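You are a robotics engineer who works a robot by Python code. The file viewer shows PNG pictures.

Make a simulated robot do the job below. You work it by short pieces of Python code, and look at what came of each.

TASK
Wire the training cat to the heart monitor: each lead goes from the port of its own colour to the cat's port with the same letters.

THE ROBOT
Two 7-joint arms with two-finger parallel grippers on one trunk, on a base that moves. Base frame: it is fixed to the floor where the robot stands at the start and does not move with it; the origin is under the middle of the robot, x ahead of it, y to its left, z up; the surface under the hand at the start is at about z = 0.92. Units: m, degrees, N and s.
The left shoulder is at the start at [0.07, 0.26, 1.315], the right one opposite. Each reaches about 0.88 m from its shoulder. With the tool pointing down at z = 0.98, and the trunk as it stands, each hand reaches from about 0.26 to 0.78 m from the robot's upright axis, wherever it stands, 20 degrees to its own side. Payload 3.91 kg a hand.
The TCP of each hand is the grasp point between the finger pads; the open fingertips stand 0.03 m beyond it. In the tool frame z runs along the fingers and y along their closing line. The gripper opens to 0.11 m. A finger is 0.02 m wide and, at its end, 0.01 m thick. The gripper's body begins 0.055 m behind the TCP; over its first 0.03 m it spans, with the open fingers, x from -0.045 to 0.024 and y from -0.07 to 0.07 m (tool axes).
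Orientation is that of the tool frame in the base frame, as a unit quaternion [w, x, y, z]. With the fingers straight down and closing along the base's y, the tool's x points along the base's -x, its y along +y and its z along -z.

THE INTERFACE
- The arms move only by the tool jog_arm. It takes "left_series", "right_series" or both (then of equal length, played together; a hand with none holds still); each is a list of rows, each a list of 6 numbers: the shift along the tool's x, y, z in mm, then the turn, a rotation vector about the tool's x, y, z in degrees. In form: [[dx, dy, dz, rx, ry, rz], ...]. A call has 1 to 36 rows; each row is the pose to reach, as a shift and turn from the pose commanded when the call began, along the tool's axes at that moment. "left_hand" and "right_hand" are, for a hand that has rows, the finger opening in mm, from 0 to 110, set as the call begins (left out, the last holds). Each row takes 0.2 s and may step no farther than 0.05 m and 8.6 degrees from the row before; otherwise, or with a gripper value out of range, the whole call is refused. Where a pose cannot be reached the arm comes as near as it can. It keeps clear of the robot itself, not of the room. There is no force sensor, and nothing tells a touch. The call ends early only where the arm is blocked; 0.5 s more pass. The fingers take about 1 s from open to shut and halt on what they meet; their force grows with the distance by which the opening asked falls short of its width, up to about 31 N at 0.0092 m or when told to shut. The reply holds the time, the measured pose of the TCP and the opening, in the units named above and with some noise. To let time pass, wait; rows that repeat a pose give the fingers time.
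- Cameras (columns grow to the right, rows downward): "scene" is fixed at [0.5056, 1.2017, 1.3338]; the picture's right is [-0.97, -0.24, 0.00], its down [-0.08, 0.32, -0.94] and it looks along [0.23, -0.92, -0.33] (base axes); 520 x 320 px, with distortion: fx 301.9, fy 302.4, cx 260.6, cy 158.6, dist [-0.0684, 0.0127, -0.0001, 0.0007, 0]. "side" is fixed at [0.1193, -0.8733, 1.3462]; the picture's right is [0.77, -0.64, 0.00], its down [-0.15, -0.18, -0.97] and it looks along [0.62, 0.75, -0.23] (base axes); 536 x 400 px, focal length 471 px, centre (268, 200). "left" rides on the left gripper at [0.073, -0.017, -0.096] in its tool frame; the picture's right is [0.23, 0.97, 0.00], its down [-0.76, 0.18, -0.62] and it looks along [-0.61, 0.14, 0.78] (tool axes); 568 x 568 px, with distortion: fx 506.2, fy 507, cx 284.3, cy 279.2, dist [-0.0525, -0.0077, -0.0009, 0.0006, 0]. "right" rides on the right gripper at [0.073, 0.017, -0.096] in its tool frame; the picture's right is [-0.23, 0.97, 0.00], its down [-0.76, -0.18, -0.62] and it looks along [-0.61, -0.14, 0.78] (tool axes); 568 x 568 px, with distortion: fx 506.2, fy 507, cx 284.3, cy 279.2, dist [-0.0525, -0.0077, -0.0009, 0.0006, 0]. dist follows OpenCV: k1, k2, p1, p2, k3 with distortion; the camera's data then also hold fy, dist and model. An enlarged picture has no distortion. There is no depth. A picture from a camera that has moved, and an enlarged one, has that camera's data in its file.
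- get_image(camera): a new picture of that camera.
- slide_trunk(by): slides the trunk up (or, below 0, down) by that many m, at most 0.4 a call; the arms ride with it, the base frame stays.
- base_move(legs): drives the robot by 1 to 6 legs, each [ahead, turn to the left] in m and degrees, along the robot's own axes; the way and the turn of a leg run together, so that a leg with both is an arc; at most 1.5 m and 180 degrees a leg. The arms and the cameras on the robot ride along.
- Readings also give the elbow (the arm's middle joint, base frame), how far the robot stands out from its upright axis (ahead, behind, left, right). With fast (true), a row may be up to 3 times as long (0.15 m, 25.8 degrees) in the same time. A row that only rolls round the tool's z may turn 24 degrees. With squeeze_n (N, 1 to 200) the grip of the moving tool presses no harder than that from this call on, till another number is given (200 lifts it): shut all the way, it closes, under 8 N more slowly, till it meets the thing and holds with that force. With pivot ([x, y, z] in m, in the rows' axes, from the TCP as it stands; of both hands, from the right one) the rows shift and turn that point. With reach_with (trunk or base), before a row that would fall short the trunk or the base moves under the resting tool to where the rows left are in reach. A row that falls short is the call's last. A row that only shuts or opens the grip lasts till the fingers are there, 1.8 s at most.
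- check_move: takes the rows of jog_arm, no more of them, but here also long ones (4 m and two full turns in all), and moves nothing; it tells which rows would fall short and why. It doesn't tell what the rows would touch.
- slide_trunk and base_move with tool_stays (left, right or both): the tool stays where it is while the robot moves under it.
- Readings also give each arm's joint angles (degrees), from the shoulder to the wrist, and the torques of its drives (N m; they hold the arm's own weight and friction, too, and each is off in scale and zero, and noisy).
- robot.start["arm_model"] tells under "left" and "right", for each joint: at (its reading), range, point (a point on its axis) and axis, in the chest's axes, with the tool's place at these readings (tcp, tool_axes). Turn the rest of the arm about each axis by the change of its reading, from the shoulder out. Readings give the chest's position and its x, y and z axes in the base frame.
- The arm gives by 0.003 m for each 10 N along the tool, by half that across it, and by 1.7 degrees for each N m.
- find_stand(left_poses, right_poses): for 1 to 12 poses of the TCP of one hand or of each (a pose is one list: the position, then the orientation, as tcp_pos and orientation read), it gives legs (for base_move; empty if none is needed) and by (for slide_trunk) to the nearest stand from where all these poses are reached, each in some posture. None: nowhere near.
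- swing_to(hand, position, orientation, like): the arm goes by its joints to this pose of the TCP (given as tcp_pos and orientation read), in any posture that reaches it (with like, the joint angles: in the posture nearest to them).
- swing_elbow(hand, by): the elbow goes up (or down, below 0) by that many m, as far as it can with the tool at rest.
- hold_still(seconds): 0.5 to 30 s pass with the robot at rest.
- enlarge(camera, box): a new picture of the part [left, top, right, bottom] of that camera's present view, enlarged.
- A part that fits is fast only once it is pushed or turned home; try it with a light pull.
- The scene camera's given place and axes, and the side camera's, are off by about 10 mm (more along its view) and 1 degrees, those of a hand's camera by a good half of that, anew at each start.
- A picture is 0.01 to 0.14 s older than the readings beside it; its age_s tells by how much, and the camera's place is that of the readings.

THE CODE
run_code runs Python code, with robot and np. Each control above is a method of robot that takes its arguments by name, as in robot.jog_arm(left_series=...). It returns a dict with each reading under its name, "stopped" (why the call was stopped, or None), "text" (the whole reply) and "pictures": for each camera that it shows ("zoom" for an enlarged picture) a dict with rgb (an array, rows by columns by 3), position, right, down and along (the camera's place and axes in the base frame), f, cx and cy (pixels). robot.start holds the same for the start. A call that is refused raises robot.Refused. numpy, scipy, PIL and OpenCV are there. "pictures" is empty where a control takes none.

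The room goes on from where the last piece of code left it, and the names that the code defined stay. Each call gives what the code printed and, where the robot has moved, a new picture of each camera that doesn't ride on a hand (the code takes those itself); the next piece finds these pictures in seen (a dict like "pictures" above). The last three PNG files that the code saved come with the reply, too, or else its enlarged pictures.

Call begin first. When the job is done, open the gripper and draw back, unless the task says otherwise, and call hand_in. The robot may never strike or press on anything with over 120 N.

Request:
begin()

```text
The code runs in /workdir/runs/start0.
time: 0.0
left_tcp_pos: [0.4649, 0.3794, 1.3267]
left_orientation: [0.0, 0.0, 1.0, 0.0]
left_gripper_width: 0.11
left_joint angles: [-22.6, 146.7, 30.9, 103.3, -68.9, 47.3, 140.0]
left_joint torques: [10.33, 4.13, 4.78, -3.91, 0.17, 0.23, -0.19]
left_elbow: [0.2186, 0.4547, 1.6079]
right_tcp_pos: [0.4552, -0.0462, 1.3929]
right_orientation: [-0.001, 0.0, 1.0, 0.0]
right_gripper_width: 0.1102
right_joint angles: [144.0, 2.5, -107.4, 84.4, -83.6, 54.9, 166.3]
right_joint torques: [16.37, 4.61, 5.18, -5.76, -0.1, -0.21, 0.06]
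right_elbow: [0.2995, -0.2447, 1.6173]
trunk travel left (down, up): [-0.825, 0.115]
robot x, y, heading: [-0.0006, 0.0004, -0.1]
stands out: [0.519, 0.284, 0.537, 0.326]
chest position: [0.0002, 0.0003, 1.315]
chest axes: [[1.0, 0.0, -0.0002], [0.0, 1.0, -0.0001], [0.0002, 0.0001, 1.0]]
at 0 s; pictures: scene, side
```

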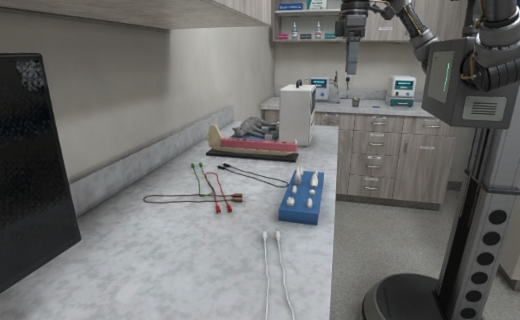

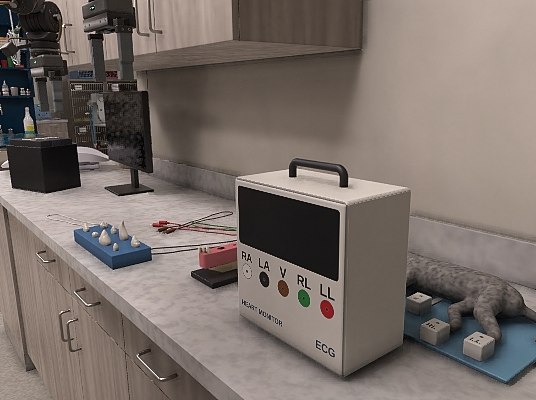

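```python
import json, time
from PIL import Image
print({k:(v if k!='pictures' else None) for k,v in robot.start.items()})
def save(p,name):
    Image.fromarray(p['rgb']).save(name)
for c in ['left','right']:
    r=robot.get_image(camera=c)
    p=r['pictures'][c]
    print({k:v for k,v in p.items() if k!='rgb'})
    save(p,c+'.png')
```

```text
{'stopped': None, 'text': 'time: 0.0\nleft_tcp_pos: [0.4649, 0.3794, 1.3267]\nleft_orientation: [0.0, 0.0, 1.0, 0.0]\nleft_gripper_width: 0.11\nleft_joint angles: [-22.6, 146.7, 30.9, 103.3, -68.9, 47.3, 140.0]\nleft_joint torques: [10.33, 4.13, 4.78, -3.91, 0.17, 0.23, -0.19]\nleft_elbow: [0.2186, 0.4547, 1.6079]\nright_tcp_pos: [0.4552, -0.0462, 1.3929]\nright_orientation: [-0.001, 0.0, 1.0, 0.0]\nright_gripper_width: 0.1102\nright_joint angles: [144.0, 2.5, -107.4, 84.4, -83.6, 54.9, 166.3]\nright_joint torques: [16.37, 4.61, 5.18, -5.76, -0.1, -0.21, 0.06]\nright_elbow: [0.2995, -0.2447, 1.6173]\ntrunk travel left (down, up): [-0.825, 0.115]\nrobot x, y, heading: [-0.0006, 0.0004, -0.1]\nstands out: [0.519, 0.284, 0.537, 0.326]\nchest position: [0.0002, 0.0003, 1.315]\nchest axes: [[1.0, 0.0, -0.0002], [0.0, 1.0, -0.0001], [0.0002, 0.0001, 1.0]]', 'time': 0.0, 'left_tcp_pos': [0.4649, 0.3794, 1.3267], 'left_orientation': [0.0, 0.0, 1.0, 0.0], 'left_gripper_width': 0.11, 'left_joint angles': [-22.6, 146.7, 30.9, 103.3, -68.9, 47.3, 140.0], 'left_joint torques': [10.33, 4.13, 4.78, -3.91, 0.17, 0.23, -0.19], 'left_elbow': [0.2186, 0.4547, 1.6079], 'right_tcp_pos': [0.4552, -0.0462, 1.3929], 'right_orientation': [-0.001, 0.0, 1.0, 0.0], 'right_gripper_width': 0.1102, 'right_joint angles': [144.0, 2.5, -107.4, 84.4, -83.6, 54.9, 166.3], 'right_joint torques': [16.37, 4.61, 5.18, -5.76, -0.1, -0.21, 0.06], 'right_elbow': [0.2995,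 -0.2447, 1.6173], 'trunk travel left (down, up)': [-0.825, 0.115], 'robot x, y, heading': [-0.0006, 0.0004, -0.1], 'stands out': [0.519, 0.284, 0.537, 0.326], 'chest position': [0.0002, 0.0003, 1.315], 'chest axes': [[1.0, 0.0, -0.0002], [0.0, 1.0, -0.0001], [0.0002, 0.0001, 1.0]], 'pictures': None, 'arm_model': {'left': {'at': [-22.55, 146.68, 30.91, 103.33, -68.86, 47.32, 140.01], 'range': [[-66.0, 170.0], [-23.0, 147.0], [-147.0, 147.0], [2.0, 144.0], [-84.0, 84.0], [-115.0, 115.0], [-172.0, 172.0]], 'point': [[0.0698, 0.1876, 0.0001], [0.0698, 0.26, 0.0001], [0.1062, 0.3223, 0.0877], [0.2189, 0.4545, 0.2901], [0.4213, 0.3417, 0.2561], [0.465, 0.3783, 0.2036], [0.465, 0.3783, 0.1486]], 'axis': [[0.0, -1.0, -0.0001], [0.9236, 0.0001, -0.3834], [-0.3203, -0.5492, -0.7718], [0.2937, 0.717, -0.6321], [-0.5193, -0.4355, -0.7353], [-0.6425, 0.7663, 0.0], [-0.0001, -0.0001, 1.0]], 'slides': [False, False, False, False, False, False, False], 'tcp': [0.465, 0.3783, 0.0136], 'tool_axes': [[-1.0, 0.0001, -0.0001], [0.0001, 1.0, 0.0001], [0.0001, 0.0001, -1.0]]}, 'right': {'at': [143.97, 2.47, -107.42, 84.36, -83.65, 54.88, 166.33], 'range': [[-66.0, 170.0], [-23.0, 147.0], [-147.0, 147.0], [2.0, 144.0], [-84.0, 84.0], [-115.0, 115.0], [-172.0, 172.0]], 'point': [[0.0698, -0.188, 0.0001], [0.0698, -0.2603, 0.0], [0.1365, -0.2653, 0.0918], [0.3004, -0.2472, 0.3014], [0.3926, -0.0322, 0.3122], [0.4543, -0.0472, 0.2676], [0.4543, -0.0471, 0.2126]], 'axis': [[0.0, -1.0, -0.0001], [0.8088, 0.0001, -0.5881], [0.5876, -0.0433, 0.808], [-0.7641, 0.299, 0.5717], [0.5586, -0.1367, 0.8181], [0.2363, 0.9717, 0.0011], [0.0006, 0.001, -1.0]], 'slides': [False, False, False, False, False, False, False], 'tcp': [0.4544, -0.047, 0.0776], 'tool_axes': [[-1.0, 0.0, -0.0006], [0.0, 1.0, 0.001], [0.0006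, 0.001, -1.0]]}}}
{'position': array([0.3921, 0.3622, 1.4238]), 'right': array([-2.271e-01,  9.739e-01, -3.000e-04]), 'down': array([0.7607, 0.1777, 0.6242]), 'along': array([ 0.608 ,  0.1415, -0.7812]), 'f': 506.2, 'cx': 284.3, 'cy': 279.2, 'fy': 507.0, 'dist': array([-0.0525, -0.0077, -0.0009,  0.0006,  0.    ]), 'model': 'radial', 'age_s': 0.036}
{'position': array([ 0.3812, -0.0293,  1.4872]), 'right': array([ 2.259e-01,  9.742e-01, -1.000e-04]), 'down': array([ 0.7615, -0.1765,  0.6237]), 'along': array([ 0.6076, -0.1409, -0.7817]), 'f': 506.2, 'cx': 284.3, 'cy': 279.2, 'fy': 507.0, 'dist': array([-0.0525, -0.0077, -0.0009,  0.0006,  0.    ]), 'model': 'radial', 'age_s': 0.044}
at 0 s; pictures: left.png, right.png
```

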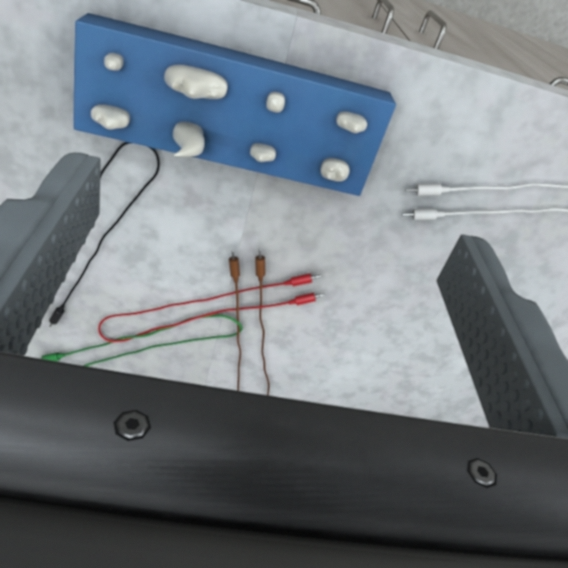

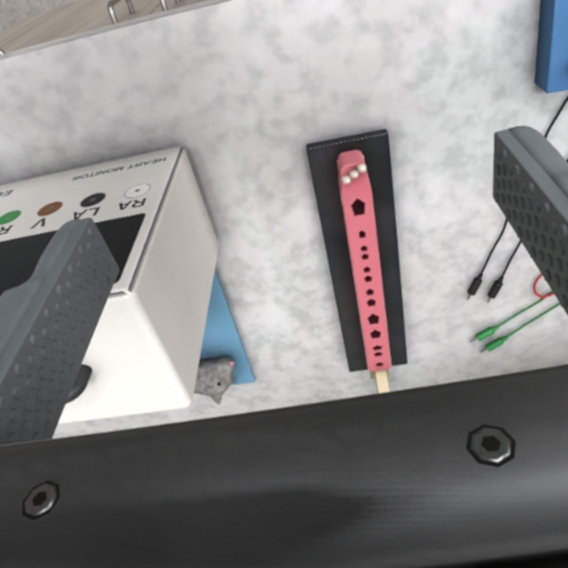

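```python
r=robot.enlarge(camera='side',box=[220,140,536,400]); save(r['pictures']['zoom'],'z1.png')
print({k:(v if k!='rgb' else v.shape) for k,v in r['pictures']['zoom'].items()})
r=robot.enlarge(camera='side',box=[390,240,536,400]); save(r['pictures']['zoom'],'z2.png')
r=robot.enlarge(camera='scene',box=[130,70,350,250]); save(r['pictures']['zoom'],'z3.png')
```

```text
{'position': array([ 0.1193, -0.8733,  1.3462]), 'right': array([ 0.7695, -0.6387,  0.    ]), 'down': array([-0.1456, -0.1754, -0.9737]), 'along': array([ 0.6218,  0.7492, -0.2279]), 'f': 725.1, 'cx': 123.7, 'cy': 92.3, 'age_s': 0.024, 'rgb': (400, 536, 3)}
at 0 s; pictures: z1.png, z2.png, z3.png
```

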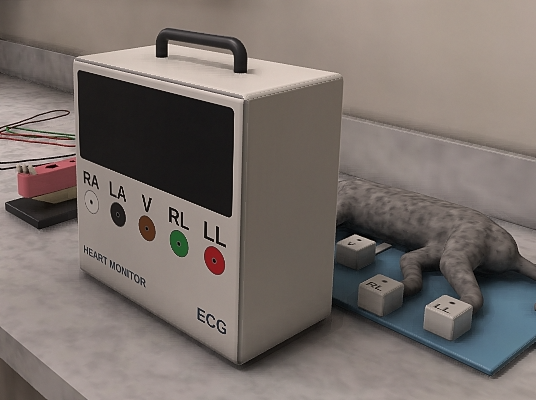

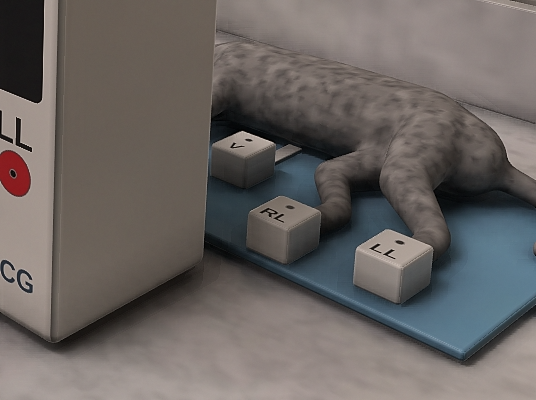

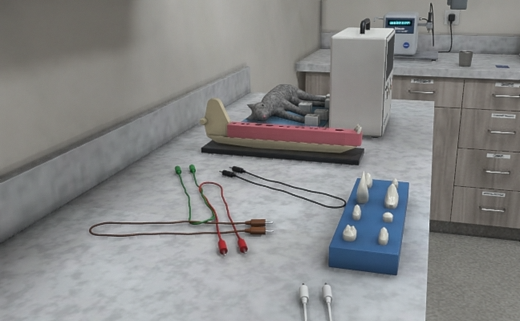

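```python
import cv2
from scipy.spatial.transform import Rotation as Rot
np.set_printoptions(precision=4,suppress=True,linewidth=160)
def q2R(q): return Rot.from_quat([q[1],q[2],q[3],q[0]]).as_matrix()
def R2q(R):
    q=Rot.from_matrix(R).as_quat(); return [float(q[3]),float(q[0]),float(q[1]),float(q[2])]
def Kd(p):
    K=np.array([[p['f'],0,p['cx']],[0,p.get('fy',p['f']),p['cy']],[0,0,1.]])
    d=np.array(p['dist'],float) if p.get('dist') is not None else np.zeros(5)
    return K,d
def Rc(p):
    M=np.array([p['right'],p['down'],p['along']]).T
    U,S,Vt=np.linalg.svd(M); return U@Vt
def ray(p,uv):
    K,d=Kd(p)
    x=cv2.undistortPoints(np.array(uv,float).reshape(1,1,2),K,d).ravel()
    v=Rc(p)@np.array([x[0],x[1],1.]); return np.array(p['position'],float),v/np.linalg.norm(v)
def onz(p,uv,z=0.92):
    o,v=ray(p,uv); return o+v*(z-o[2])/v[2]
def proj(p,X):
    K,d=Kd(p); X=np.atleast_2d(np.array(X,float))
    Xc=(X-np.array(p['position']))@Rc(p)
    uv,_=cv2.projectPoints(Xc.reshape(-1,1,3),np.zeros(3),np.zeros(3),K,d)
    return uv.reshape(-1,2)
def tri(obs):
    A=np.zeros((3,3));b=np.zeros(3)
    rs=[ray(p,uv) for p,uv in obs]
    for o,v in rs:
        M=np.eye(3)-np.outer(v,v);A+=M;b+=M@o
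    X=np.linalg.solve(A,b)
    return X,[float(np.linalg.norm(np.cross(X-o,v))) for o,v in rs]
S0=robot.start['pictures']
sc,sd=S0['scene'],S0['side']
L0=robot.get_image(camera='left')['pictures']['left']
R0=robot.get_image(camera='right')['pictures']['right']
print('RA',tri([(sd,(247,270)),(R0,(137,191))]))
print('LA',tri([(sd,(264,279)),(R0,(92,200))]))
print('V',tri([(sd,(283,288)),(R0,(49,209))]))
print('RL',tri([(sd,(304,298)),(R0,(8,218))]))
print('mon top corner',tri([(sd,(237,177)),(R0,(130,292))]))
for n,uv in dict(brown1=(234,266),brown2=(260,266),red1=(303,280),red2=(305,299),white1=(430,190),white2=(427,214),blk=(57,314),grn=(52,357),edge1=(260,0),edge2=(568,92)).items(): print(n,onz(L0,uv))
for n,uv in dict(blk1=(475,285),blk2=(495,288),g1=(485,333),g2=(495,344),edge=(0,57),edge2=(230,0),mat=(255,381),jaw1=(307,145),jaw2=(387,130)).items(): print(n,onz(R0,uv))
for n,uv in dict(V=(418,305),RL=(434,333),LL=(478,348),mat=(510,382),monfr=(343,378),monbk=(403,343),monfl=(239,314)).items(): print(n,onz(sd,uv,0.935 if len(n)<3 else 0.92))
print('cab',tri([(sd,(233,41)),(sc,(271,27))]))
print('wall',onz(sc,(232,123)),onz(sc,(75,225)))
```

```text
RA (array([ 0.5955, -0.2352,  1.0285]), [0.0040531414772408195, 0.004053141477241043])
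LA (array([ 0.5942, -0.2857,  1.028 ]), [0.0036826404363484657, 0.003682640436348411])
V (array([ 0.5933, -0.3358,  1.0284]), [0.003857500756387233, 0.0038575007563872122])
RL (array([ 0.5927, -0.3857,  1.0287]), [0.003928433224651471, 0.003928433224651368])
mon top corner (array([ 0.6004, -0.203 ,  1.1926]), [0.004007193508587707, 0.004007193508588035])
brown1 [0.778  0.3875 0.92  ]
brown2 [0.7706 0.4191 0.92  ]
red1 [0.78  0.477 0.92 ]
red2 [0.8104 0.4875 0.92  ]
white1 [0.6225 0.5836 0.92  ]
white2 [0.6525 0.5927 0.92  ]
blk [0.9141 0.1649 0.92  ]
grn [1.0053 0.1528 0.92  ]
edge1 [0.4783 0.3597 0.92  ]
edge2 [0.486  0.6761 0.92  ]
blk1 [0.8954 0.1367 0.92  ]
blk2 [0.9081 0.1658 0.92  ]
g1 [0.9998 0.153  0.92  ]
g2 [1.0292 0.1696 0.92  ]
edge [ 0.452  -0.3632  0.92  ]
edge2 [ 0.4597 -0.1038  0.92  ]
mat [ 1.0277 -0.2308  0.92  ]
jaw1 [ 0.63   -0.0594  0.92  ]
jaw2 [0.6326 0.0353 0.92  ]
V [ 0.8905 -0.4048  0.935 ]
RL [ 0.816  -0.4849  0.935 ]
LL [ 0.8274 -0.5577  0.935 ]
mat [ 0.7973 -0.6238  0.92  ]
monfr [ 0.6125 -0.4573  0.92  ]
monbk [ 0.7692 -0.4555  0.92  ]
monfl [ 0.6152 -0.1872  0.92  ]
cab (array([0.7584, 0.0144, 1.4404]), [0.01037326298428187, 0.01037326298428216])
wall [ 1.1292 -0.5636  0.92  ] [1.1337 0.6751 0.92  ]
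at 0 s; pictures: none, as the robot has not moved
```

```python
ST={}
def upd(r):
    ST.update({k:v for k,v in r.items() if k not in('pictures','text')})
    if r.get('stopped'): print('STOPPED:',r['stopped'])
    return r
upd(robot.start)
def pose(h): return np.array(ST[h+'_tcp_pos'],float), q2R(ST[h+'_orientation'])
def Rt(yaw,tilt,roll=0):
    y,t=np.radians([yaw,tilt]); hd=np.array([np.cos(y),np.sin(y),0]); Z=np.array([0,0,1.])
    z=np.sin(t)*hd-np.cos(t)*Z; x=np.cos(t)*hd+np.sin(t)*Z
    return np.array([x,np.cross(z,x),z]).T@Rot.from_euler('z',roll,degrees=True).as_matrix()
def mkrows(h,wps,step=0.04,astep=7.0,start=None):
    p0,R0_=start if start is not None else pose(h)
    rows=[];pp,Rp=p0,R0_
    for p,R in wps:
        p=np.array(p,float); R=Rp if R is None else R
        rv=Rot.from_matrix(Rp.T@R).as_rotvec()
        n=int(max(1,np.ceil(np.linalg.norm(p-pp)/step),np.ceil(np.degrees(np.linalg.norm(rv))/astep)))
        for i in range(1,n+1):
            pi=pp+(p-pp)*i/n; Ri=Rp@Rot.from_rotvec(rv*i/n).as_matrix()
            rows.append((pi,Ri))
        pp,Rp=p,R
    return rows
def rel(p0,R0_,rows):
    return [[float(v) for v in list(R0_.T@(p-p0)*1000)+list(np.degrees(Rot.from_matrix(R0_.T@R).as_rotvec()))] for p,R in rows]
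def status(h):
    p,R=pose(h); print(h,'p',p,'z',R[:,2].round(3),'x',R[:,0].round(3),'w',ST[h+'_gripper_width'],'q',ST[h+'_joint angles'],'elbow',ST[h+'_elbow'],'t',ST['time'])
def check(h,wps):
    rows=mkrows(h,wps,step=0.1,astep=20)
    r=robot.check_move(**{h+'_series':rel(*pose(h),rows)}); print(r['text'])
def go(h,wps,step=0.04,astep=7.0,grip=None,quiet=False,**kw):
    rows=mkrows(h,wps,step,astep)
    r=None
    while rows:
        part,rows=rows[:34],rows[34:]
        a={h+'_series':rel(*pose(h),part)}
        if grip is not None: a[h+'_hand']=grip
        a.update(kw)
        r=upd(robot.jog_arm(**a))
        e=np.linalg.norm(pose(h)[0]-part[-1][0])
        if r.get('stopped') or e>0.012:
            print('short by',e, r['text']); status(h); return False
    if not quiet: status(h)
    return True
def pic(c,name=None):
    r=robot.get_image(camera=c); p=r['pictures'][c]
    if 'left_tcp_pos' in r: upd(r)
    p['st']=dict(ST); p['cam']=c
    if name: save(p,name)
    return p
r=upd(robot.jog_arm(left_series=[[0,0,0,0,0,22.5*i] for i in range(1,9)],right_series=[[0,0,0,0,0,-22.5*i] for i in range(1,9)]))
print(r['text']); print(r['pictures'].keys())
status('left');status('right')
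check('right',[([0.6,-0.35,1.40],Rt(0,20)),([0.82,-0.38,1.36],Rt(0,38))])
check('left',[([0.6,0.38,1.25],Rt(0,50))])
print(robot.get_image(camera='left').keys())
```

```text
time: 2.1
left_tcp_pos: [0.4646, 0.3791, 1.3263]
left_orientation: [0.001, 1.0, -0.004, 0.0]
left_gripper_width: 0.11
left_joint angles: [-22.2, 147.0, 30.1, 103.6, -67.9, 47.6, -40.0]
left_joint torques: [10.67, 3.74, 4.68, -3.98, 0.24, 0.16, -0.16]
left_elbow: [0.2173, 0.4539, 1.6059]
right_tcp_pos: [0.4556, -0.0467, 1.393]
right_orientation: [0.0, 1.0, 0.001, -0.001]
right_gripper_width: 0.1102
right_joint angles: [154.3, 0.2, -125.6, 90.4, -54.2, 64.1, 0.1]
right_joint torques: [15.22, 4.59, 3.28, -7.16, -0.1, -0.12, 0.11]
right_elbow: [0.2516, -0.2346, 1.6459]
left joints allow a turn about the tool's z of: [130.0, -210.0]
right joints allow a turn about the tool's z of: [180.0, -190.0]
trunk travel left (down, up): [-0.825, 0.115]
robot x, y, heading: [-0.0006, 0.0004, -0.1]
stands out: [0.566, 0.284, 0.535, 0.329]
chest position: [0.0004, 0.0001, 1.315]
chest axes: [[1.0, 0.0, -0.0003], [0.0, 1.0, 0.0], [0.0003, 0.0, 1.0]]
dict_keys([])
left p [0.4646 0.3791 1.3263] z [-0.    -0.002 -1.   ] x [ 1.    -0.008  0.   ] w 0.11 q [-22.2, 147.0, 30.1, 103.6, -67.9, 47.6, -40.0] elbow [0.2173, 0.4539, 1.6059] t 2.1
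right p [ 0.4556 -0.0467  1.393 ] z [-0.002 -0.    -1.   ] x [ 1.     0.002 -0.002] w 0.1102 q [154.3, 0.2, -125.6, 90.4, -54.2, 64.1, 0.1] elbow [0.2516, -0.2346, 1.6459] t 2.1
right hand would fall short: row 7 (row 7: joint 3 at its end (1 is at the shoulder); short by 0.011 m and 1.0 degrees; another posture of the arm reaches the last pose; with reach_with the robot looks for a place from which the rows are in reach)
every row is in reach
dict_keys(['stopped', 'text', 'taken', 'pictures'])
at 2 s; pictures: scene, side
```

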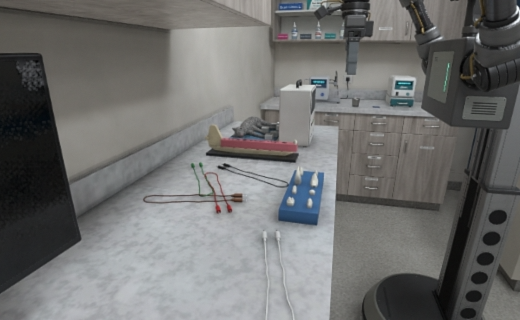

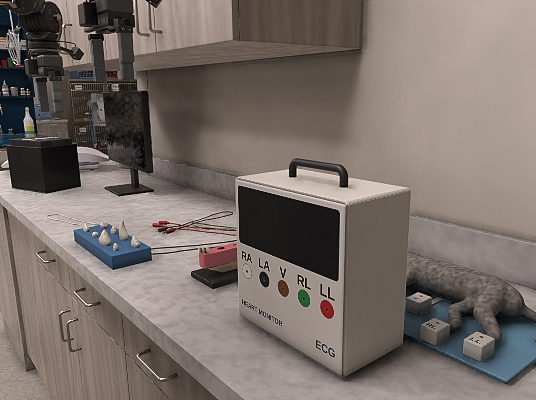

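```python
from scipy.optimize import least_squares
AM=robot.start['arm_model']
def chest():
    return np.array(ST['chest position']), np.array(ST['chest axes']).T
def fk(h,q,ch=None):
    m=AM[h]; Rr=np.eye(3); t=np.zeros(3); pts=[]
    for i in range(7):
        a=np.array(m['axis'][i]);a=a/np.linalg.norm(a); p=np.array(m['point'][i])
        pts.append(Rr@p+t)
        Ri=Rot.from_rotvec(a*np.radians(q[i]-m['at'][i])).as_matrix()
        t=t+Rr@(p-Ri@p); Rr=Rr@Ri
    c,C=ch if ch is not None else chest()
    return c+C@(Rr@np.array(m['tcp'])+t), C@Rr@np.array(m['tool_axes']).T, np.array([c+C@p for p in pts])
def ik(h,p,R,q0,ch=None,w=1e-4):
    rg=np.array(AM[h]['range']); q0=np.clip(q0,rg[:,0]+1.01,rg[:,1]-1.01)
    def f(q):
        pp,RR,_=fk(h,q,ch)
        return np.r_[(pp-p),0.3*Rot.from_matrix(R.T@RR).as_rotvec(),w*0.1*(q-q0)]
    s=least_squares(f,q0,bounds=(rg[:,0]+1,rg[:,1]-1),x_scale=50,max_nfev=60)
    return s.x,np.linalg.norm(s.fun[:6])
def iks(h,p,R,ch=None,n=20,seed=0):
    rg=np.array(AM[h]['range']); rs=np.random.RandomState(seed); out=[]
    for i in range(n):
        q,e=ik(h,np.array(p,float),R,rs.uniform(rg[:,0],rg[:,1]),ch)
        if e<1e-3:
            out.append((float(np.min(np.minimum(q-rg[:,0],rg[:,1]-q))),q,fk(h,q,ch)[2][3]))
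    out.sort(key=lambda x:-x[0]); return out
for h in['left','right']:
    p,R,pts=fk(h,ST[h+'_joint angles']); print(p,pose(h)[0],R.round(3),pts)
t=time.time()
for o in iks('right',[0.80,-0.38,1.36],Rt(0,38)): print(round(o[0]),o[1].round(0),o[2].round(2))
print(time.time()-t)
for o in iks('left',[0.65,0.38,1.2],Rt(0,55)): print(round(o[0]),o[1].round(0),o[2].round(2))
```

```text
[0.4647 0.3782 1.328 ] [0.4646 0.3791 1.3263] [[ 1.    -0.007 -0.002]
 [-0.007 -1.    -0.001]
 [-0.002  0.001 -1.   ]] [[0.0702 0.1877 1.3151]
 [0.0702 0.2601 1.3151]
 [0.1062 0.3219 1.4032]
 [0.2182 0.4531 1.6067]
 [0.421  0.3419 1.5704]
 [0.4651 0.3783 1.518 ]
 [0.465  0.3783 1.463 ]]
[ 0.4551 -0.0474  1.3927] [ 0.4556 -0.0467  1.393 ] [[ 1.     0.002 -0.001]
 [ 0.002 -1.    -0.   ]
 [-0.001  0.    -1.   ]] [[ 0.0702 -0.1879  1.3151]
 [ 0.0702 -0.2602  1.315 ]
 [ 0.1195 -0.2607  1.4173]
 [ 0.2507 -0.2365  1.6482]
 [ 0.3855 -0.0476  1.6166]
 [ 0.4553 -0.0474  1.5827]
 [ 0.4552 -0.0474  1.5277]]
28 [  94.   15.    6.   30.  -53.  -86. -143.] [ 0.43 -0.36  1.37]
27 [  93.   14.    8.   32.  -51.  -88. -145.] [ 0.43 -0.36  1.37]
23 [  97.   16.    1.   25.  -57.  -81. -138.] [ 0.43 -0.37  1.39]
20 [ 88.   7.   3.  44.  27. -95. 146.] [ 0.45 -0.31  1.33]
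20 [ 88.   7.   3.  45.  27. -95. 146.] [ 0.45 -0.31  1.33]
16 [102.   3.  18.  18.  61. -73. 110.] [ 0.43 -0.29  1.42]
14 [ 117.   12. -133.   18.  -60.   37.  -70.] [ 0.41 -0.32  1.47]
13 [ 119.   14. -134.   24.  -58.   36.  -66.] [ 0.41 -0.33  1.48]
10 [ 121.   15. -137.   29.  -54.   36.  -61.] [ 0.4  -0.34  1.48]
10 [117.  10. 137.  18.  61.  37.  47.] [ 0.41 -0.35  1.46]
2 [109.   5.  31.   4.  60. -58. 109.] [ 0.42 -0.31  1.46]
1 [110.   5.  31.   3.  60. -57. 109.] [ 0.42 -0.31  1.47]
1 [124.   6. 146.  36.  46.  38.  29.] [ 0.4  -0.32  1.5 ]
1 [ 124.   16. -146.   37.  -44.   39.  -50.] [ 0.39 -0.35  1.5 ]
2.526536703109741
34 [ 111.   58. -110.  110.  -47.  -32.  -48.] [0.28 0.57 1.39]
34 [ 113.   58. -113.  110.  -45.  -31.  -47.] [0.28 0.57 1.39]
21 [ 84.  59. -70. 109. -63. -37. -55.] [0.29 0.57 1.3 ]
19 [ 82.  58. -66. 109. -65. -37. -55.] [0.29 0.57 1.3 ]
14 [  44.   -4.   24.  112.    5. -101.  151.] [0.35 0.25 1.06]
11 [  44.   13.   -4.  109.   61. -104.  127.] [0.35 0.35 1.07]
9 [  46.   18.  -11.  108.   74. -106.  122.] [0.35 0.37 1.08]
7 [ 67.  53. -42. 107. -77. -42. -60.] [0.31 0.55 1.24]
6 [-42. 141.  18. 112. -15. -27. -33.] [0.29 0.49 1.52]
3 [-41. 144.  13. 112. -11. -26. -32.] [0.3  0.47 1.53]
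1 [132.  -3. 146. 111.  38. -30. -10.] [0.37 0.26 1.55]
1 [ 63.  49. -32. 107. -83. -45. -61.] [0.31 0.54 1.22]
1 [ 63.  49. -32. 107. -83. -45. -61.] [0.31 0.54 1.22]
1 [ 63.  49. -32. 107. -83. -45. -61.] [0.31 0.54 1.22]
1 [104. -22.  97. 107.  79. -43.   7.] [0.42 0.15 1.4 ]
1 [104. -22.  97. 107.  79. -43.   7.] [0.42 0.15 1.4 ]
1 [ 63.  49. -32. 107. -83. -45. -61.] [0.31 0.54 1.22]
at 2 s; pictures: none, as the robot has not moved
```

```python
go('right',[([0.6,-0.33,1.40],Rt(0,15)),([0.77,-0.38,1.37],Rt(0,36))])
P1=pic('right','a.png')
r=upd(robot.swing_to(hand='left',position=[0.66,0.38,1.22],orientation=R2q(Rt(0,50)),like=[100,58,-95,105,-50,-32,-48])); status('left')
P2=pic('left','b.png')
```

```text
right p [ 0.7692 -0.3813  1.3694] z [ 0.588  0.001 -0.809] x [0.809 0.004 0.588] w 0.1102 q [125.3, 20.3, -129.9, 39.9, -61.1, 29.1, -62.6] elbow [0.3805, -0.3665, 1.5091] t 5.2
left p [0.6613 0.38   1.2194] z [ 0.765 -0.003 -0.644] x [ 0.644 -0.005  0.765] w 0.11 q [106.5, 55.9, -95.8, 103.8, -60.2, -25.3, -48.2] elbow [0.2949, 0.5558, 1.3757] t 10.1
at 10 s; pictures: scene, side, a.png, b.png
```

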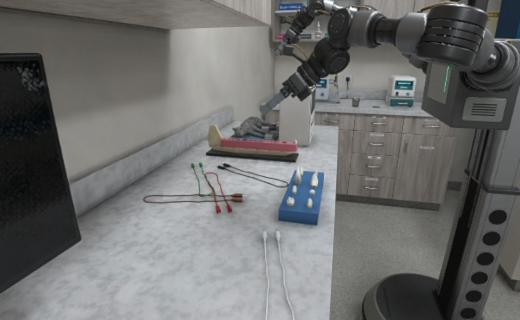

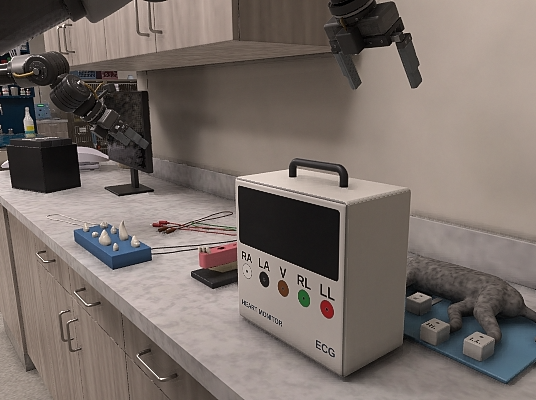

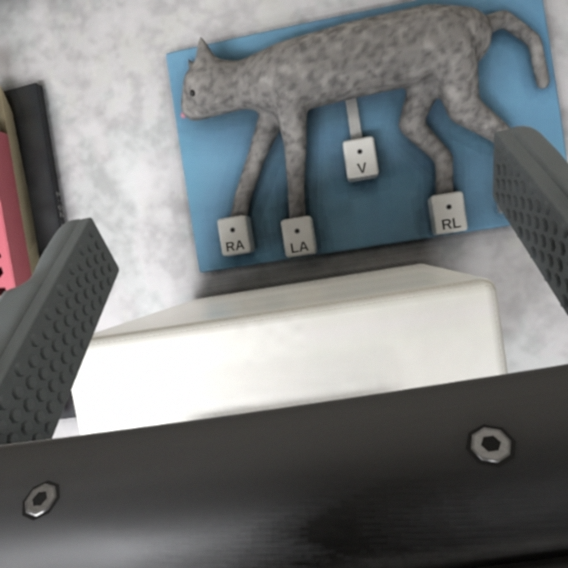

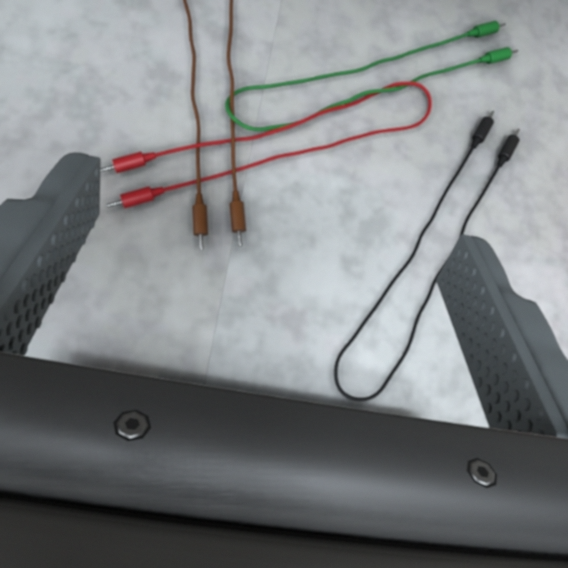

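```python
def zoom(c,box,name=None):
    r=robot.enlarge(camera=c,box=[int(round(b)) for b in box]); p=r['pictures']['zoom']; p['st']=dict(ST); p['cam']=c
    if name: save(p,name)
    return p
Z1=zoom('left',[90,120,260,290],'a.png')
Z2=zoom('right',[200,110,400,310],'b.png')
Z3=zoom('left',[170,20,450,200],'c.png')
for n,uv in dict(RA=(233,230),LA=(297,229),V=(360,151),RL=(449,207)).items(): print(n,onz(P1,uv,0.955))
print(tri([(P1,(360,151)),(sd,(420,296))]),tri([(P1,(449,207)),(sd,(436,321.5))]))
print('monitor back top',onz(P1,(490,280),1.19),onz(P1,(90,340),1.19),'bottom',onz(P1,(425,265)),onz(P1,(197,298)))
print('mat',onz(P1,(201,271)),onz(P1,(167,53)),onz(P1,(500,227)))
pts=[(490,114),(476,142),(440,200),(410,260),(375,310),(343,355),(337,380),(358,399),(385,380),(410,340),(435,283),(470,215),(501,163),(517,130)]
W=np.array([onz(P2,u,0.923) for u in pts]); print(W, np.linalg.norm(np.diff(W,axis=0),axis=1).sum())
pts=[(101,170),(150,157),(230,143),(290,125),(340,104),(400,84),(425,90),(428,118),(400,128),(320,148),(240,168),(155,193),(108,207)]
W=np.array([onz(P2,u,0.923) for u in pts]); print(np.linalg.norm(np.diff(W,axis=0),axis=1).sum())
```

```text
RA [ 0.815 -0.277  0.955]
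LA [ 0.8029 -0.3453  0.955 ]
V [ 0.8697 -0.4244  0.955 ]
RL [ 0.7957 -0.5028  0.955 ]
(array([ 0.8668, -0.423 ,  0.9675]), [0.0010089109070750102, 0.0010089109070750548]) (array([ 0.7946, -0.4993,  0.9698]), [0.000628413162484921, 0.0006284131624851735])
monitor back top [ 0.7392 -0.4725  1.19  ] [ 0.7443 -0.2243  1.19  ] bottom [ 0.7398 -0.4737  0.92  ] [ 0.7484 -0.2117  0.92  ]
mat [ 0.7785 -0.2226  0.92  ] [ 1.034 -0.23   0.92 ] [ 0.7659 -0.559   0.92  ]
[[0.9213 0.159  0.923 ]
 [0.8874 0.1723 0.923 ]
 [0.8201 0.2049 0.923 ]
 [0.7578 0.2287 0.923 ]
 [0.7078 0.2562 0.923 ]
 [0.6653 0.2797 0.923 ]
 [0.6441 0.2822 0.923 ]
 [0.6312 0.2623 0.923 ]
 [0.65   0.2406 0.923 ]
 [0.687  0.2217 0.923 ]
 [0.7412 0.2032 0.923 ]
 [0.8118 0.1738 0.923 ]
 [0.8716 0.1446 0.923 ]
 [0.9113 0.1286 0.923 ]] 0.6419985866628691
0.6507417850512964
at 10 s; pictures: a.png, b.png, c.png
```

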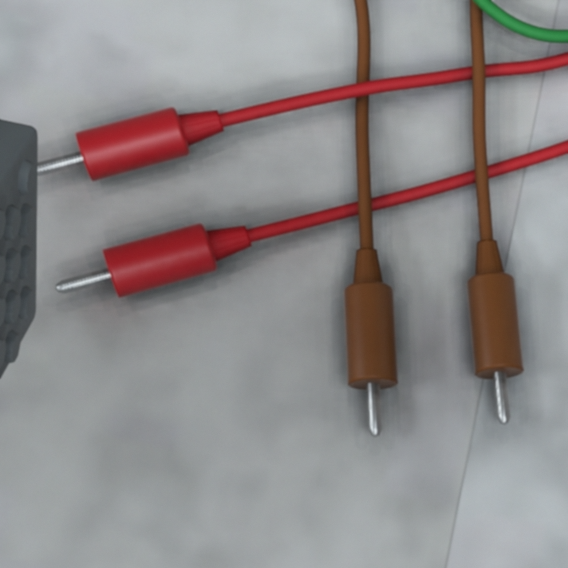

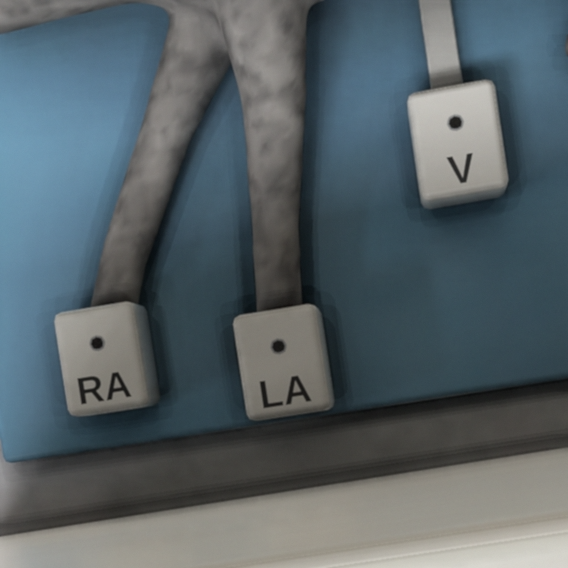

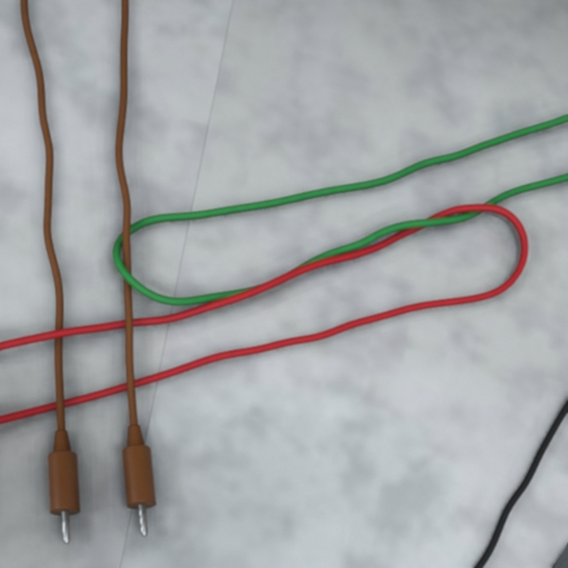

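```python
check('right',[([0.6,-0.45,1.38],Rt(-20,25)),([0.50,-0.42,1.20],Rt(-40,0))])
go('right',[([0.6,-0.45,1.40],Rt(-20,25)),([0.47,-0.42,1.33],Rt(-40,0)),([0.47,-0.42,1.17],Rt(-40,0))],grip=12)
G1=pic('side')
G1z=zoom('side',[60,0,460,300],'a.png')
P3=pic('right','b.png')
```

```text
every row is in reach
right p [ 0.4677 -0.417   1.1658] z [-0.005  0.004 -1.   ] x [ 0.762 -0.647 -0.006] w 0.0116 q [136.7, 49.9, -139.0, 110.6, -70.5, 23.0, 2.5] elbow [0.2652, -0.5375, 1.4872] t 13.8
at 14 s; pictures: scene, side, a.png, b.png
```

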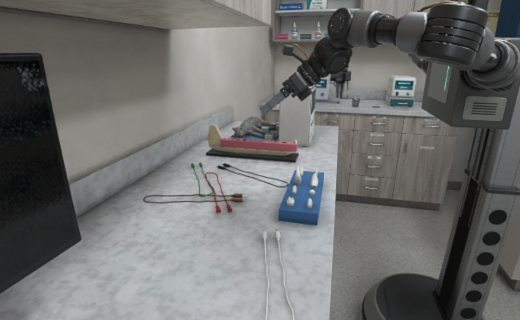

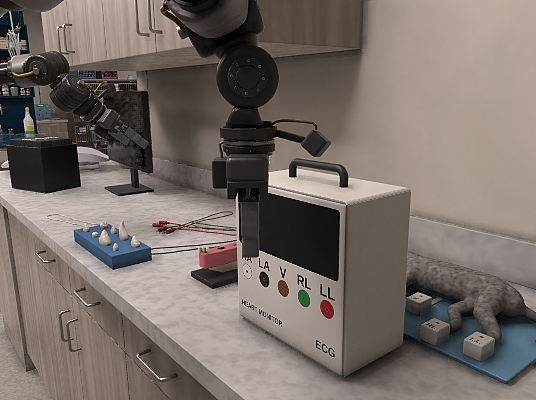

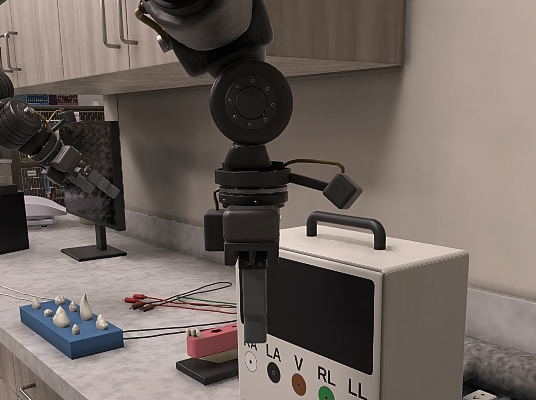

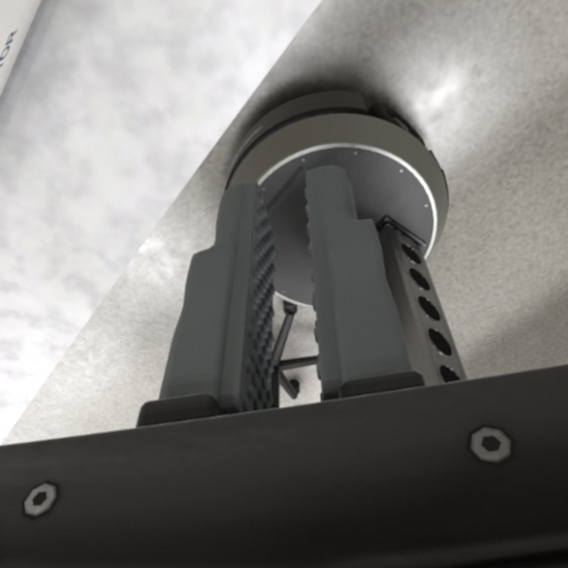

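```python
go('right',[([0.42,-0.5,1.2],Rt(-40,0))]); 
upd(robot.hold_still(seconds=0.5)); status('right')
u=proj(sd,pose('right')[0])[0]; print(u)
G2=zoom('side',[u[0]-110,u[1]-125,u[0]+110,u[1]+40],'a.png')
go('right',[([0.42,-0.5,1.2],Rt(50,0))])
upd(robot.hold_still(seconds=0.5)); status('right')
G3=zoom('side',[u[0]-110,u[1]-125,u[0]+110,u[1]+40],'b.png')
print(G2['f'],proj(G2,G2['st']['right_tcp_pos']),np.linalg.norm(pose('right')[0]-sd['position']))
```

```text
right p [ 0.4221 -0.4992  1.2003] z [ 0.001  0.002 -1.   ] x [ 0.769 -0.64  -0.001] w 0.0116 q [149.4, 60.6, -144.2, 108.9, -82.9, 24.1, -13.3] elbow [0.1939, -0.58, 1.4777] t 14.8
right p [ 0.4222 -0.4992  1.2001] z [-0.001 -0.002 -1.   ] x [ 0.767 -0.641  0.001] w 0.0116 q [149.3, 60.5, -144.2, 108.9, -82.8, 24.1, -13.2] elbow [0.1953, -0.5785, 1.4783] t 15.3
[262.511  230.5595]
right p [ 0.4191 -0.5018  1.2012] z [ 0.003 -0.005 -1.   ] x [ 0.644  0.765 -0.003] w 0.0116 q [150.8, 60.4, -145.8, 109.5, -82.2, 24.3, -103.0] elbow [0.1898, -0.5777, 1.4796] t 18.3
right p [ 0.4189 -0.5019  1.2015] z [-0.001 -0.003 -1.   ] x [ 0.645  0.764 -0.003] w 0.0116 q [150.8, 60.4, -145.8, 109.5, -82.3, 24.3, -102.8] elbow [0.192, -0.5804, 1.4771] t 18.8
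1142.6 [[266.7926 301.9871]] 0.49863434498638376
at 19 s; pictures: scene, side, a.png, b.png
```

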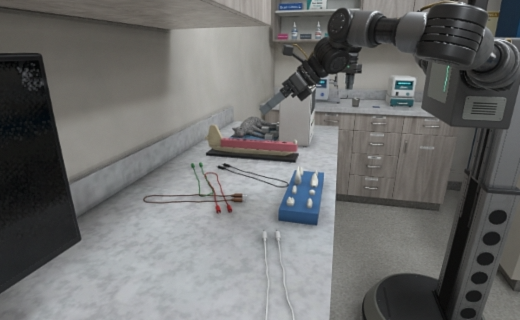

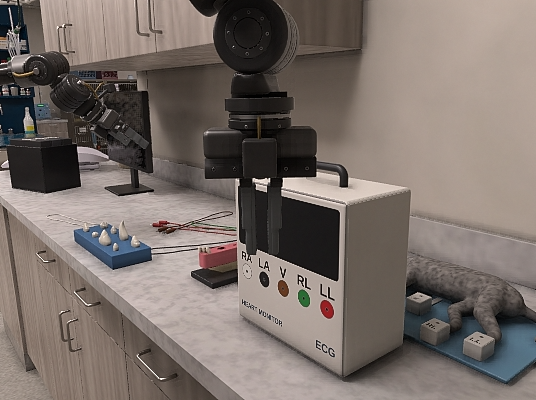

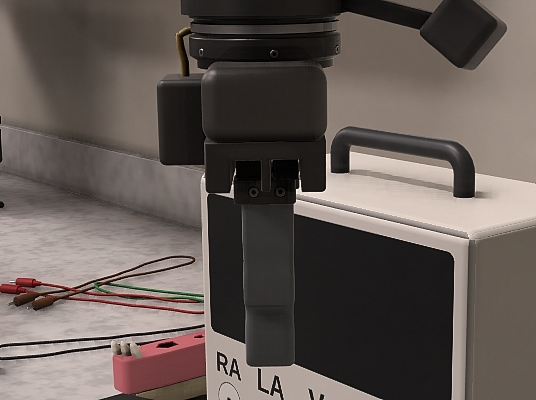

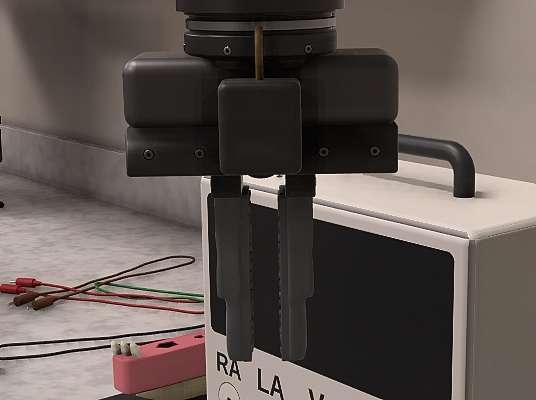

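```python
ps=[pic('right') for i in range(6)]
for p in ps: print(p['position'],p['along'],p['right'],p['age_s'])
for i in range(4):
    upd(robot.hold_still(seconds=0.5)); print(ST['right_tcp_pos'],ST['right_orientation'],ST['right_joint torques'],ST['robot x, y, heading'])
for o in iks('right',[0.52,-0.335,1.06],Rt(0,55),n=30): print(round(o[0]),o[1].round(0),o[2].round(2))
```

```text
[ 0.4777 -0.4565  1.2972] [-0.4986 -0.3746 -0.7817] [ 0.5981 -0.8015  0.0026] 0.04
[ 0.4777 -0.4565  1.2972] [-0.4986 -0.3746 -0.7817] [ 0.5981 -0.8015  0.0026] 0.04
[ 0.4777 -0.4565  1.2972] [-0.4986 -0.3746 -0.7817] [ 0.5981 -0.8015  0.0026] 0.04
[ 0.4777 -0.4565  1.2972] [-0.4986 -0.3746 -0.7817] [ 0.5981 -0.8015  0.0026] 0.04
[ 0.4777 -0.4565  1.2972] [-0.4986 -0.3746 -0.7817] [ 0.5981 -0.8015  0.0026] 0.04
[ 0.4777 -0.4565  1.2972] [-0.4986 -0.3746 -0.7817] [ 0.5981 -0.8015  0.0026] 0.04
[0.4189, -0.5019, 1.2014] [0.001, 0.907, 0.421, -0.001] [12.41, -13.4, 8.01, -3.26, -0.08, -0.22, 0.06] [-0.0006, 0.0004, -0.1]
[0.419, -0.5019, 1.2014] [0.001, 0.907, 0.421, -0.001] [12.59, -13.39, 8.12, -3.41, -0.1, -0.22, 0.07] [-0.0006, 0.0004, -0.1]
[0.419, -0.5019, 1.2014] [0.001, 0.907, 0.421, -0.001] [12.53, -13.53, 8.26, -3.42, -0.09, -0.22, 0.09] [-0.0006, 0.0004, -0.1]
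[0.419, -0.5019, 1.2014] [0.001, 0.907, 0.421, -0.001] [12.64, -13.33, 8.2, -3.26, -0.07, -0.21, 0.06] [-0.0006, 0.0004, -0.1]
11 [  85.   65. -108.  133.  -29.  -62.  -56.] [ 0.26 -0.59  1.29]
11 [ 65.  66. -81. 133. -42. -62. -55.] [ 0.24 -0.59  1.24]
11 [ 63.  65. -78. 133. -44. -62. -55.] [ 0.24 -0.59  1.24]
11 [ 64.  66. -80. 133. -43. -62. -55.] [ 0.24 -0.59  1.24]
11 [ 56.  65. -68. 133. -49. -62. -55.] [ 0.23 -0.59  1.22]
11 [ 43.  61. -49. 133. -59. -62. -55.] [ 0.23 -0.58  1.18]
11 [ 37.  57. -38. 133. -66. -62. -54.] [ 0.22 -0.57  1.15]
11 [ 35.  56. -36. 133. -68. -62. -54.] [ 0.22 -0.57  1.15]
11 [ 13.   9.  -6. 133.  65. -92. 126.] [ 0.19 -0.31  0.96]
11 [ 32.  54. -30. 133. -73. -62. -54.] [ 0.22 -0.56  1.13]
9 [ 15.  16. -15. 133.  75. -92. 126.] [ 0.19 -0.36  0.97]
1 [109.   2. 146. 133.  81. -61. -60.] [ 0.44 -0.29  1.41]
1 [ 20. -22.  29. 133.  20. -93. 124.] [ 0.22 -0.13  0.99]
1 [ 20. -22.  29. 133.  20. -93. 124.] [ 0.22 -0.13  0.99]
1 [ 20. -22.  29. 133.  20. -93. 124.] [ 0.22 -0.13  0.99]
1 [ 16.  21. -21. 133.  83. -92. 126.] [ 0.2  -0.38  0.98]
1 [109.   2. 146. 133.  81. -61. -60.] [ 0.44 -0.29  1.41]
1 [ 28.  48. -20. 133. -83. -61. -54.] [ 0.22 -0.53  1.1 ]
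1 [ 28.  48. -20. 133. -83. -61. -54.] [ 0.22 -0.53  1.1 ]
1 [ 28.  48. -20. 133. -83. -61. -54.] [ 0.22 -0.53  1.1 ]
1 [108.   1. 145. 133.  83. -61. -60.] [ 0.44 -0.29  1.41]
1 [ 28.  48. -20. 133. -83. -61. -54.] [ 0.22 -0.53  1.1 ]
1 [109.   2. 146. 133.  81. -61. -60.] [ 0.44 -0.29  1.41]
1 [108.   1. 145. 133.  83. -61. -60.] [ 0.44 -0.29  1.41]
at 21 s; pictures: scene, side
```

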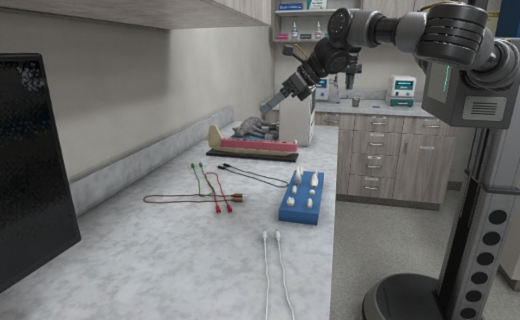

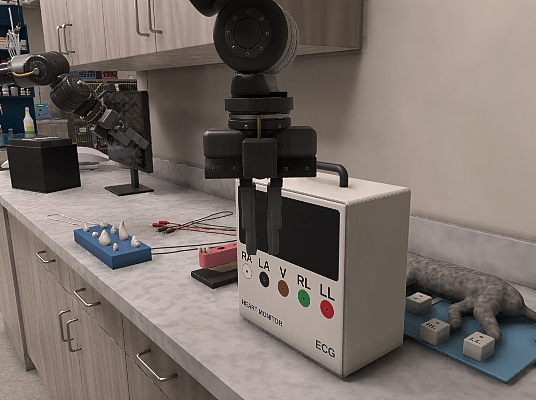

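```python
BOX=dict(counter=([0.45,-2,0],[1.2,2,0.92]),mon=([0.592,-0.475,0.92],[0.748,-0.2,1.195]),handle=([0.65,-0.415,1.19],[0.69,-0.26,1.235]),
 cab=([0.73,0.0,1.43],[1.2,2,2.2]),wall=([1.12,-2,0],[1.3,2,2.2]),jaw=([0.62,-0.07,0.92],[1.03,0.04,0.995]),ramus=([0.94,-0.06,0.92],[1.03,0.03,1.06]),
 teeth=([0.5,0.19,0.92],[0.64,0.52,1.02]),cat=([0.9,-0.62,0.92],[1.03,-0.24,1.0]),legs=([0.785,-0.6,0.92],[0.92,-0.25,0.966]),pc=([0.8,0.72,0.92],[1.12,1.3,1.32]))
def boxpts(lo,hi,n=(3,3,3)):
    return np.array(np.meshgrid(*[np.linspace(a,b,k) for a,b,k in zip(lo,hi,n)])).reshape(3,-1).T
def gpts(h,w=0.012,fingers=True):
    s=1 if h=='right' else -1
    P=[boxpts([-0.025,-0.058,-0.105],[0.025,0.058,-0.052],(3,7,3)),boxpts([-0.046,-0.018,-0.095],[-0.02,0.018,-0.053],(2,2,2)),
       boxpts([0.055,s*0.017-0.016,-0.124],[0.097,s*0.017+0.016,-0.085],(3,2,3))]
    if fingers: P+=[boxpts([-0.0105,-w/2-0.014,-0.05],[0.0105,w/2+0.014,0.005],(2,2,4)),boxpts([-0.0105,-w/2-0.011,0.005],[0.0105,w/2+0.011,0.03],(2,2,2))]
    return np.vstack(P)
def dbox(P,b):
    lo,hi=np.array(b[0]),np.array(b[1]); d=np.maximum(lo-P,P-hi)
    return np.linalg.norm(np.maximum(d,0),axis=1)+np.minimum(d.max(1),0)
def spheres(h,q,ch=None,fingers=True,w=0.012):
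    p,R,J=fk(h,q,ch)
    A=[(J[1]+(J[3]-J[1])*t,0.075,'upper') for t in np.linspace(0.2,1,6)]+[(J[3]+(J[5]-J[3])*t,0.065,'fore') for t in np.linspace(0,0.75,6)]+[(J[5],0.046,'wrist'),(p-0.125*R[:,2],0.038,'flange')]
    G=p+gpts(h,w,fingers)@R.T
    return np.vstack([[a[0] for a in A],G]),np.r_[[a[1] for a in A],np.zeros(len(G))],[a[2] for a in A]+['grip']*len(G)
def clear(h,q,ch=None,fingers=True,skip=(),w=0.012):
    P,r,nm=spheres(h,q,ch,fingers,w); best=(9,)
    for k,b in BOX.items():
        if k in skip: continue
        d=dbox(P,b)-r; i=d.argmin()
        if d[i]<best[0]: best=(round(float(d[i]),3),k,nm[i])
    return best
def sim(h,wps,fingers=True,skip=(),q0=None,ch=None,start=None):
    q=np.array(ST[h+'_joint angles'] if q0 is None else q0,float); worst=(9,);em=0; rg=np.array(AM[h]['range']); mm=999
    for p,R in mkrows(h,wps,0.05,12,start=start):
        q,e=ik(h,p,R,q,ch); em=max(em,e); worst=min(worst,clear(h,q,ch,fingers,skip)); mm=min(mm,np.min(np.minimum(q-rg[:,0],rg[:,1]-q)))
    print('sim: clear',worst,'err',round(em,4),'margin',round(mm),'q',q.round(0)); return worst[0],em,q
CAMOFF={'left':np.array([0.073,-0.017,-0.096]),'right':np.array([0.073,0.017,-0.096])}
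def lookpose(h,target,R,dist,v=150):
    s=1 if h=='right' else -1
    al=np.array([-0.608,-0.1415*s,0.7812]); dn=np.array([-0.7607,-0.1777*s,-0.6242])
    d=al+dn*(v-279)/507; d/=np.linalg.norm(d)
    return np.array(target)-R@(CAMOFF[h]+d*dist)
upd(robot.jog_arm(right_series=[[0]*6],right_hand=110))
LV=[]
plan=[(0,50,0,0.36),(0,25,0,0.30),(-40,35,0,0.33),(-45,60,0,0.3),(-10,65,25,0.28),(10,60,-25,0.33),(45,55,0,0.3),(45,30,0,0.34),(10,40,0,0.25)]
wps=[(lookpose('left',[0.80,0.33,0.92],Rt(y,t,r),d),Rt(y,t,r)) for y,t,r,d in plan]
for w in wps: print(w[0])
sim('left',wps)
```

```text
[0.6683 0.3466 1.124 ]
[0.7681 0.341  1.1008]
[0.7563 0.3847 1.1218]
[0.716  0.4296 1.0498]
[0.673  0.3439 1.0231]
[0.6426 0.3405 1.064 ]
[0.7088 0.2543 1.0606]
[0.7529 0.3038 1.1369]
[0.7362 0.3252 1.0386]
sim: clear (-0.019, 'teeth', 'grip') err 0.0 margin 8 q [ 52.  24. -22.  74. -63. -67. -93.]
at 22 s; pictures: scene, side
```

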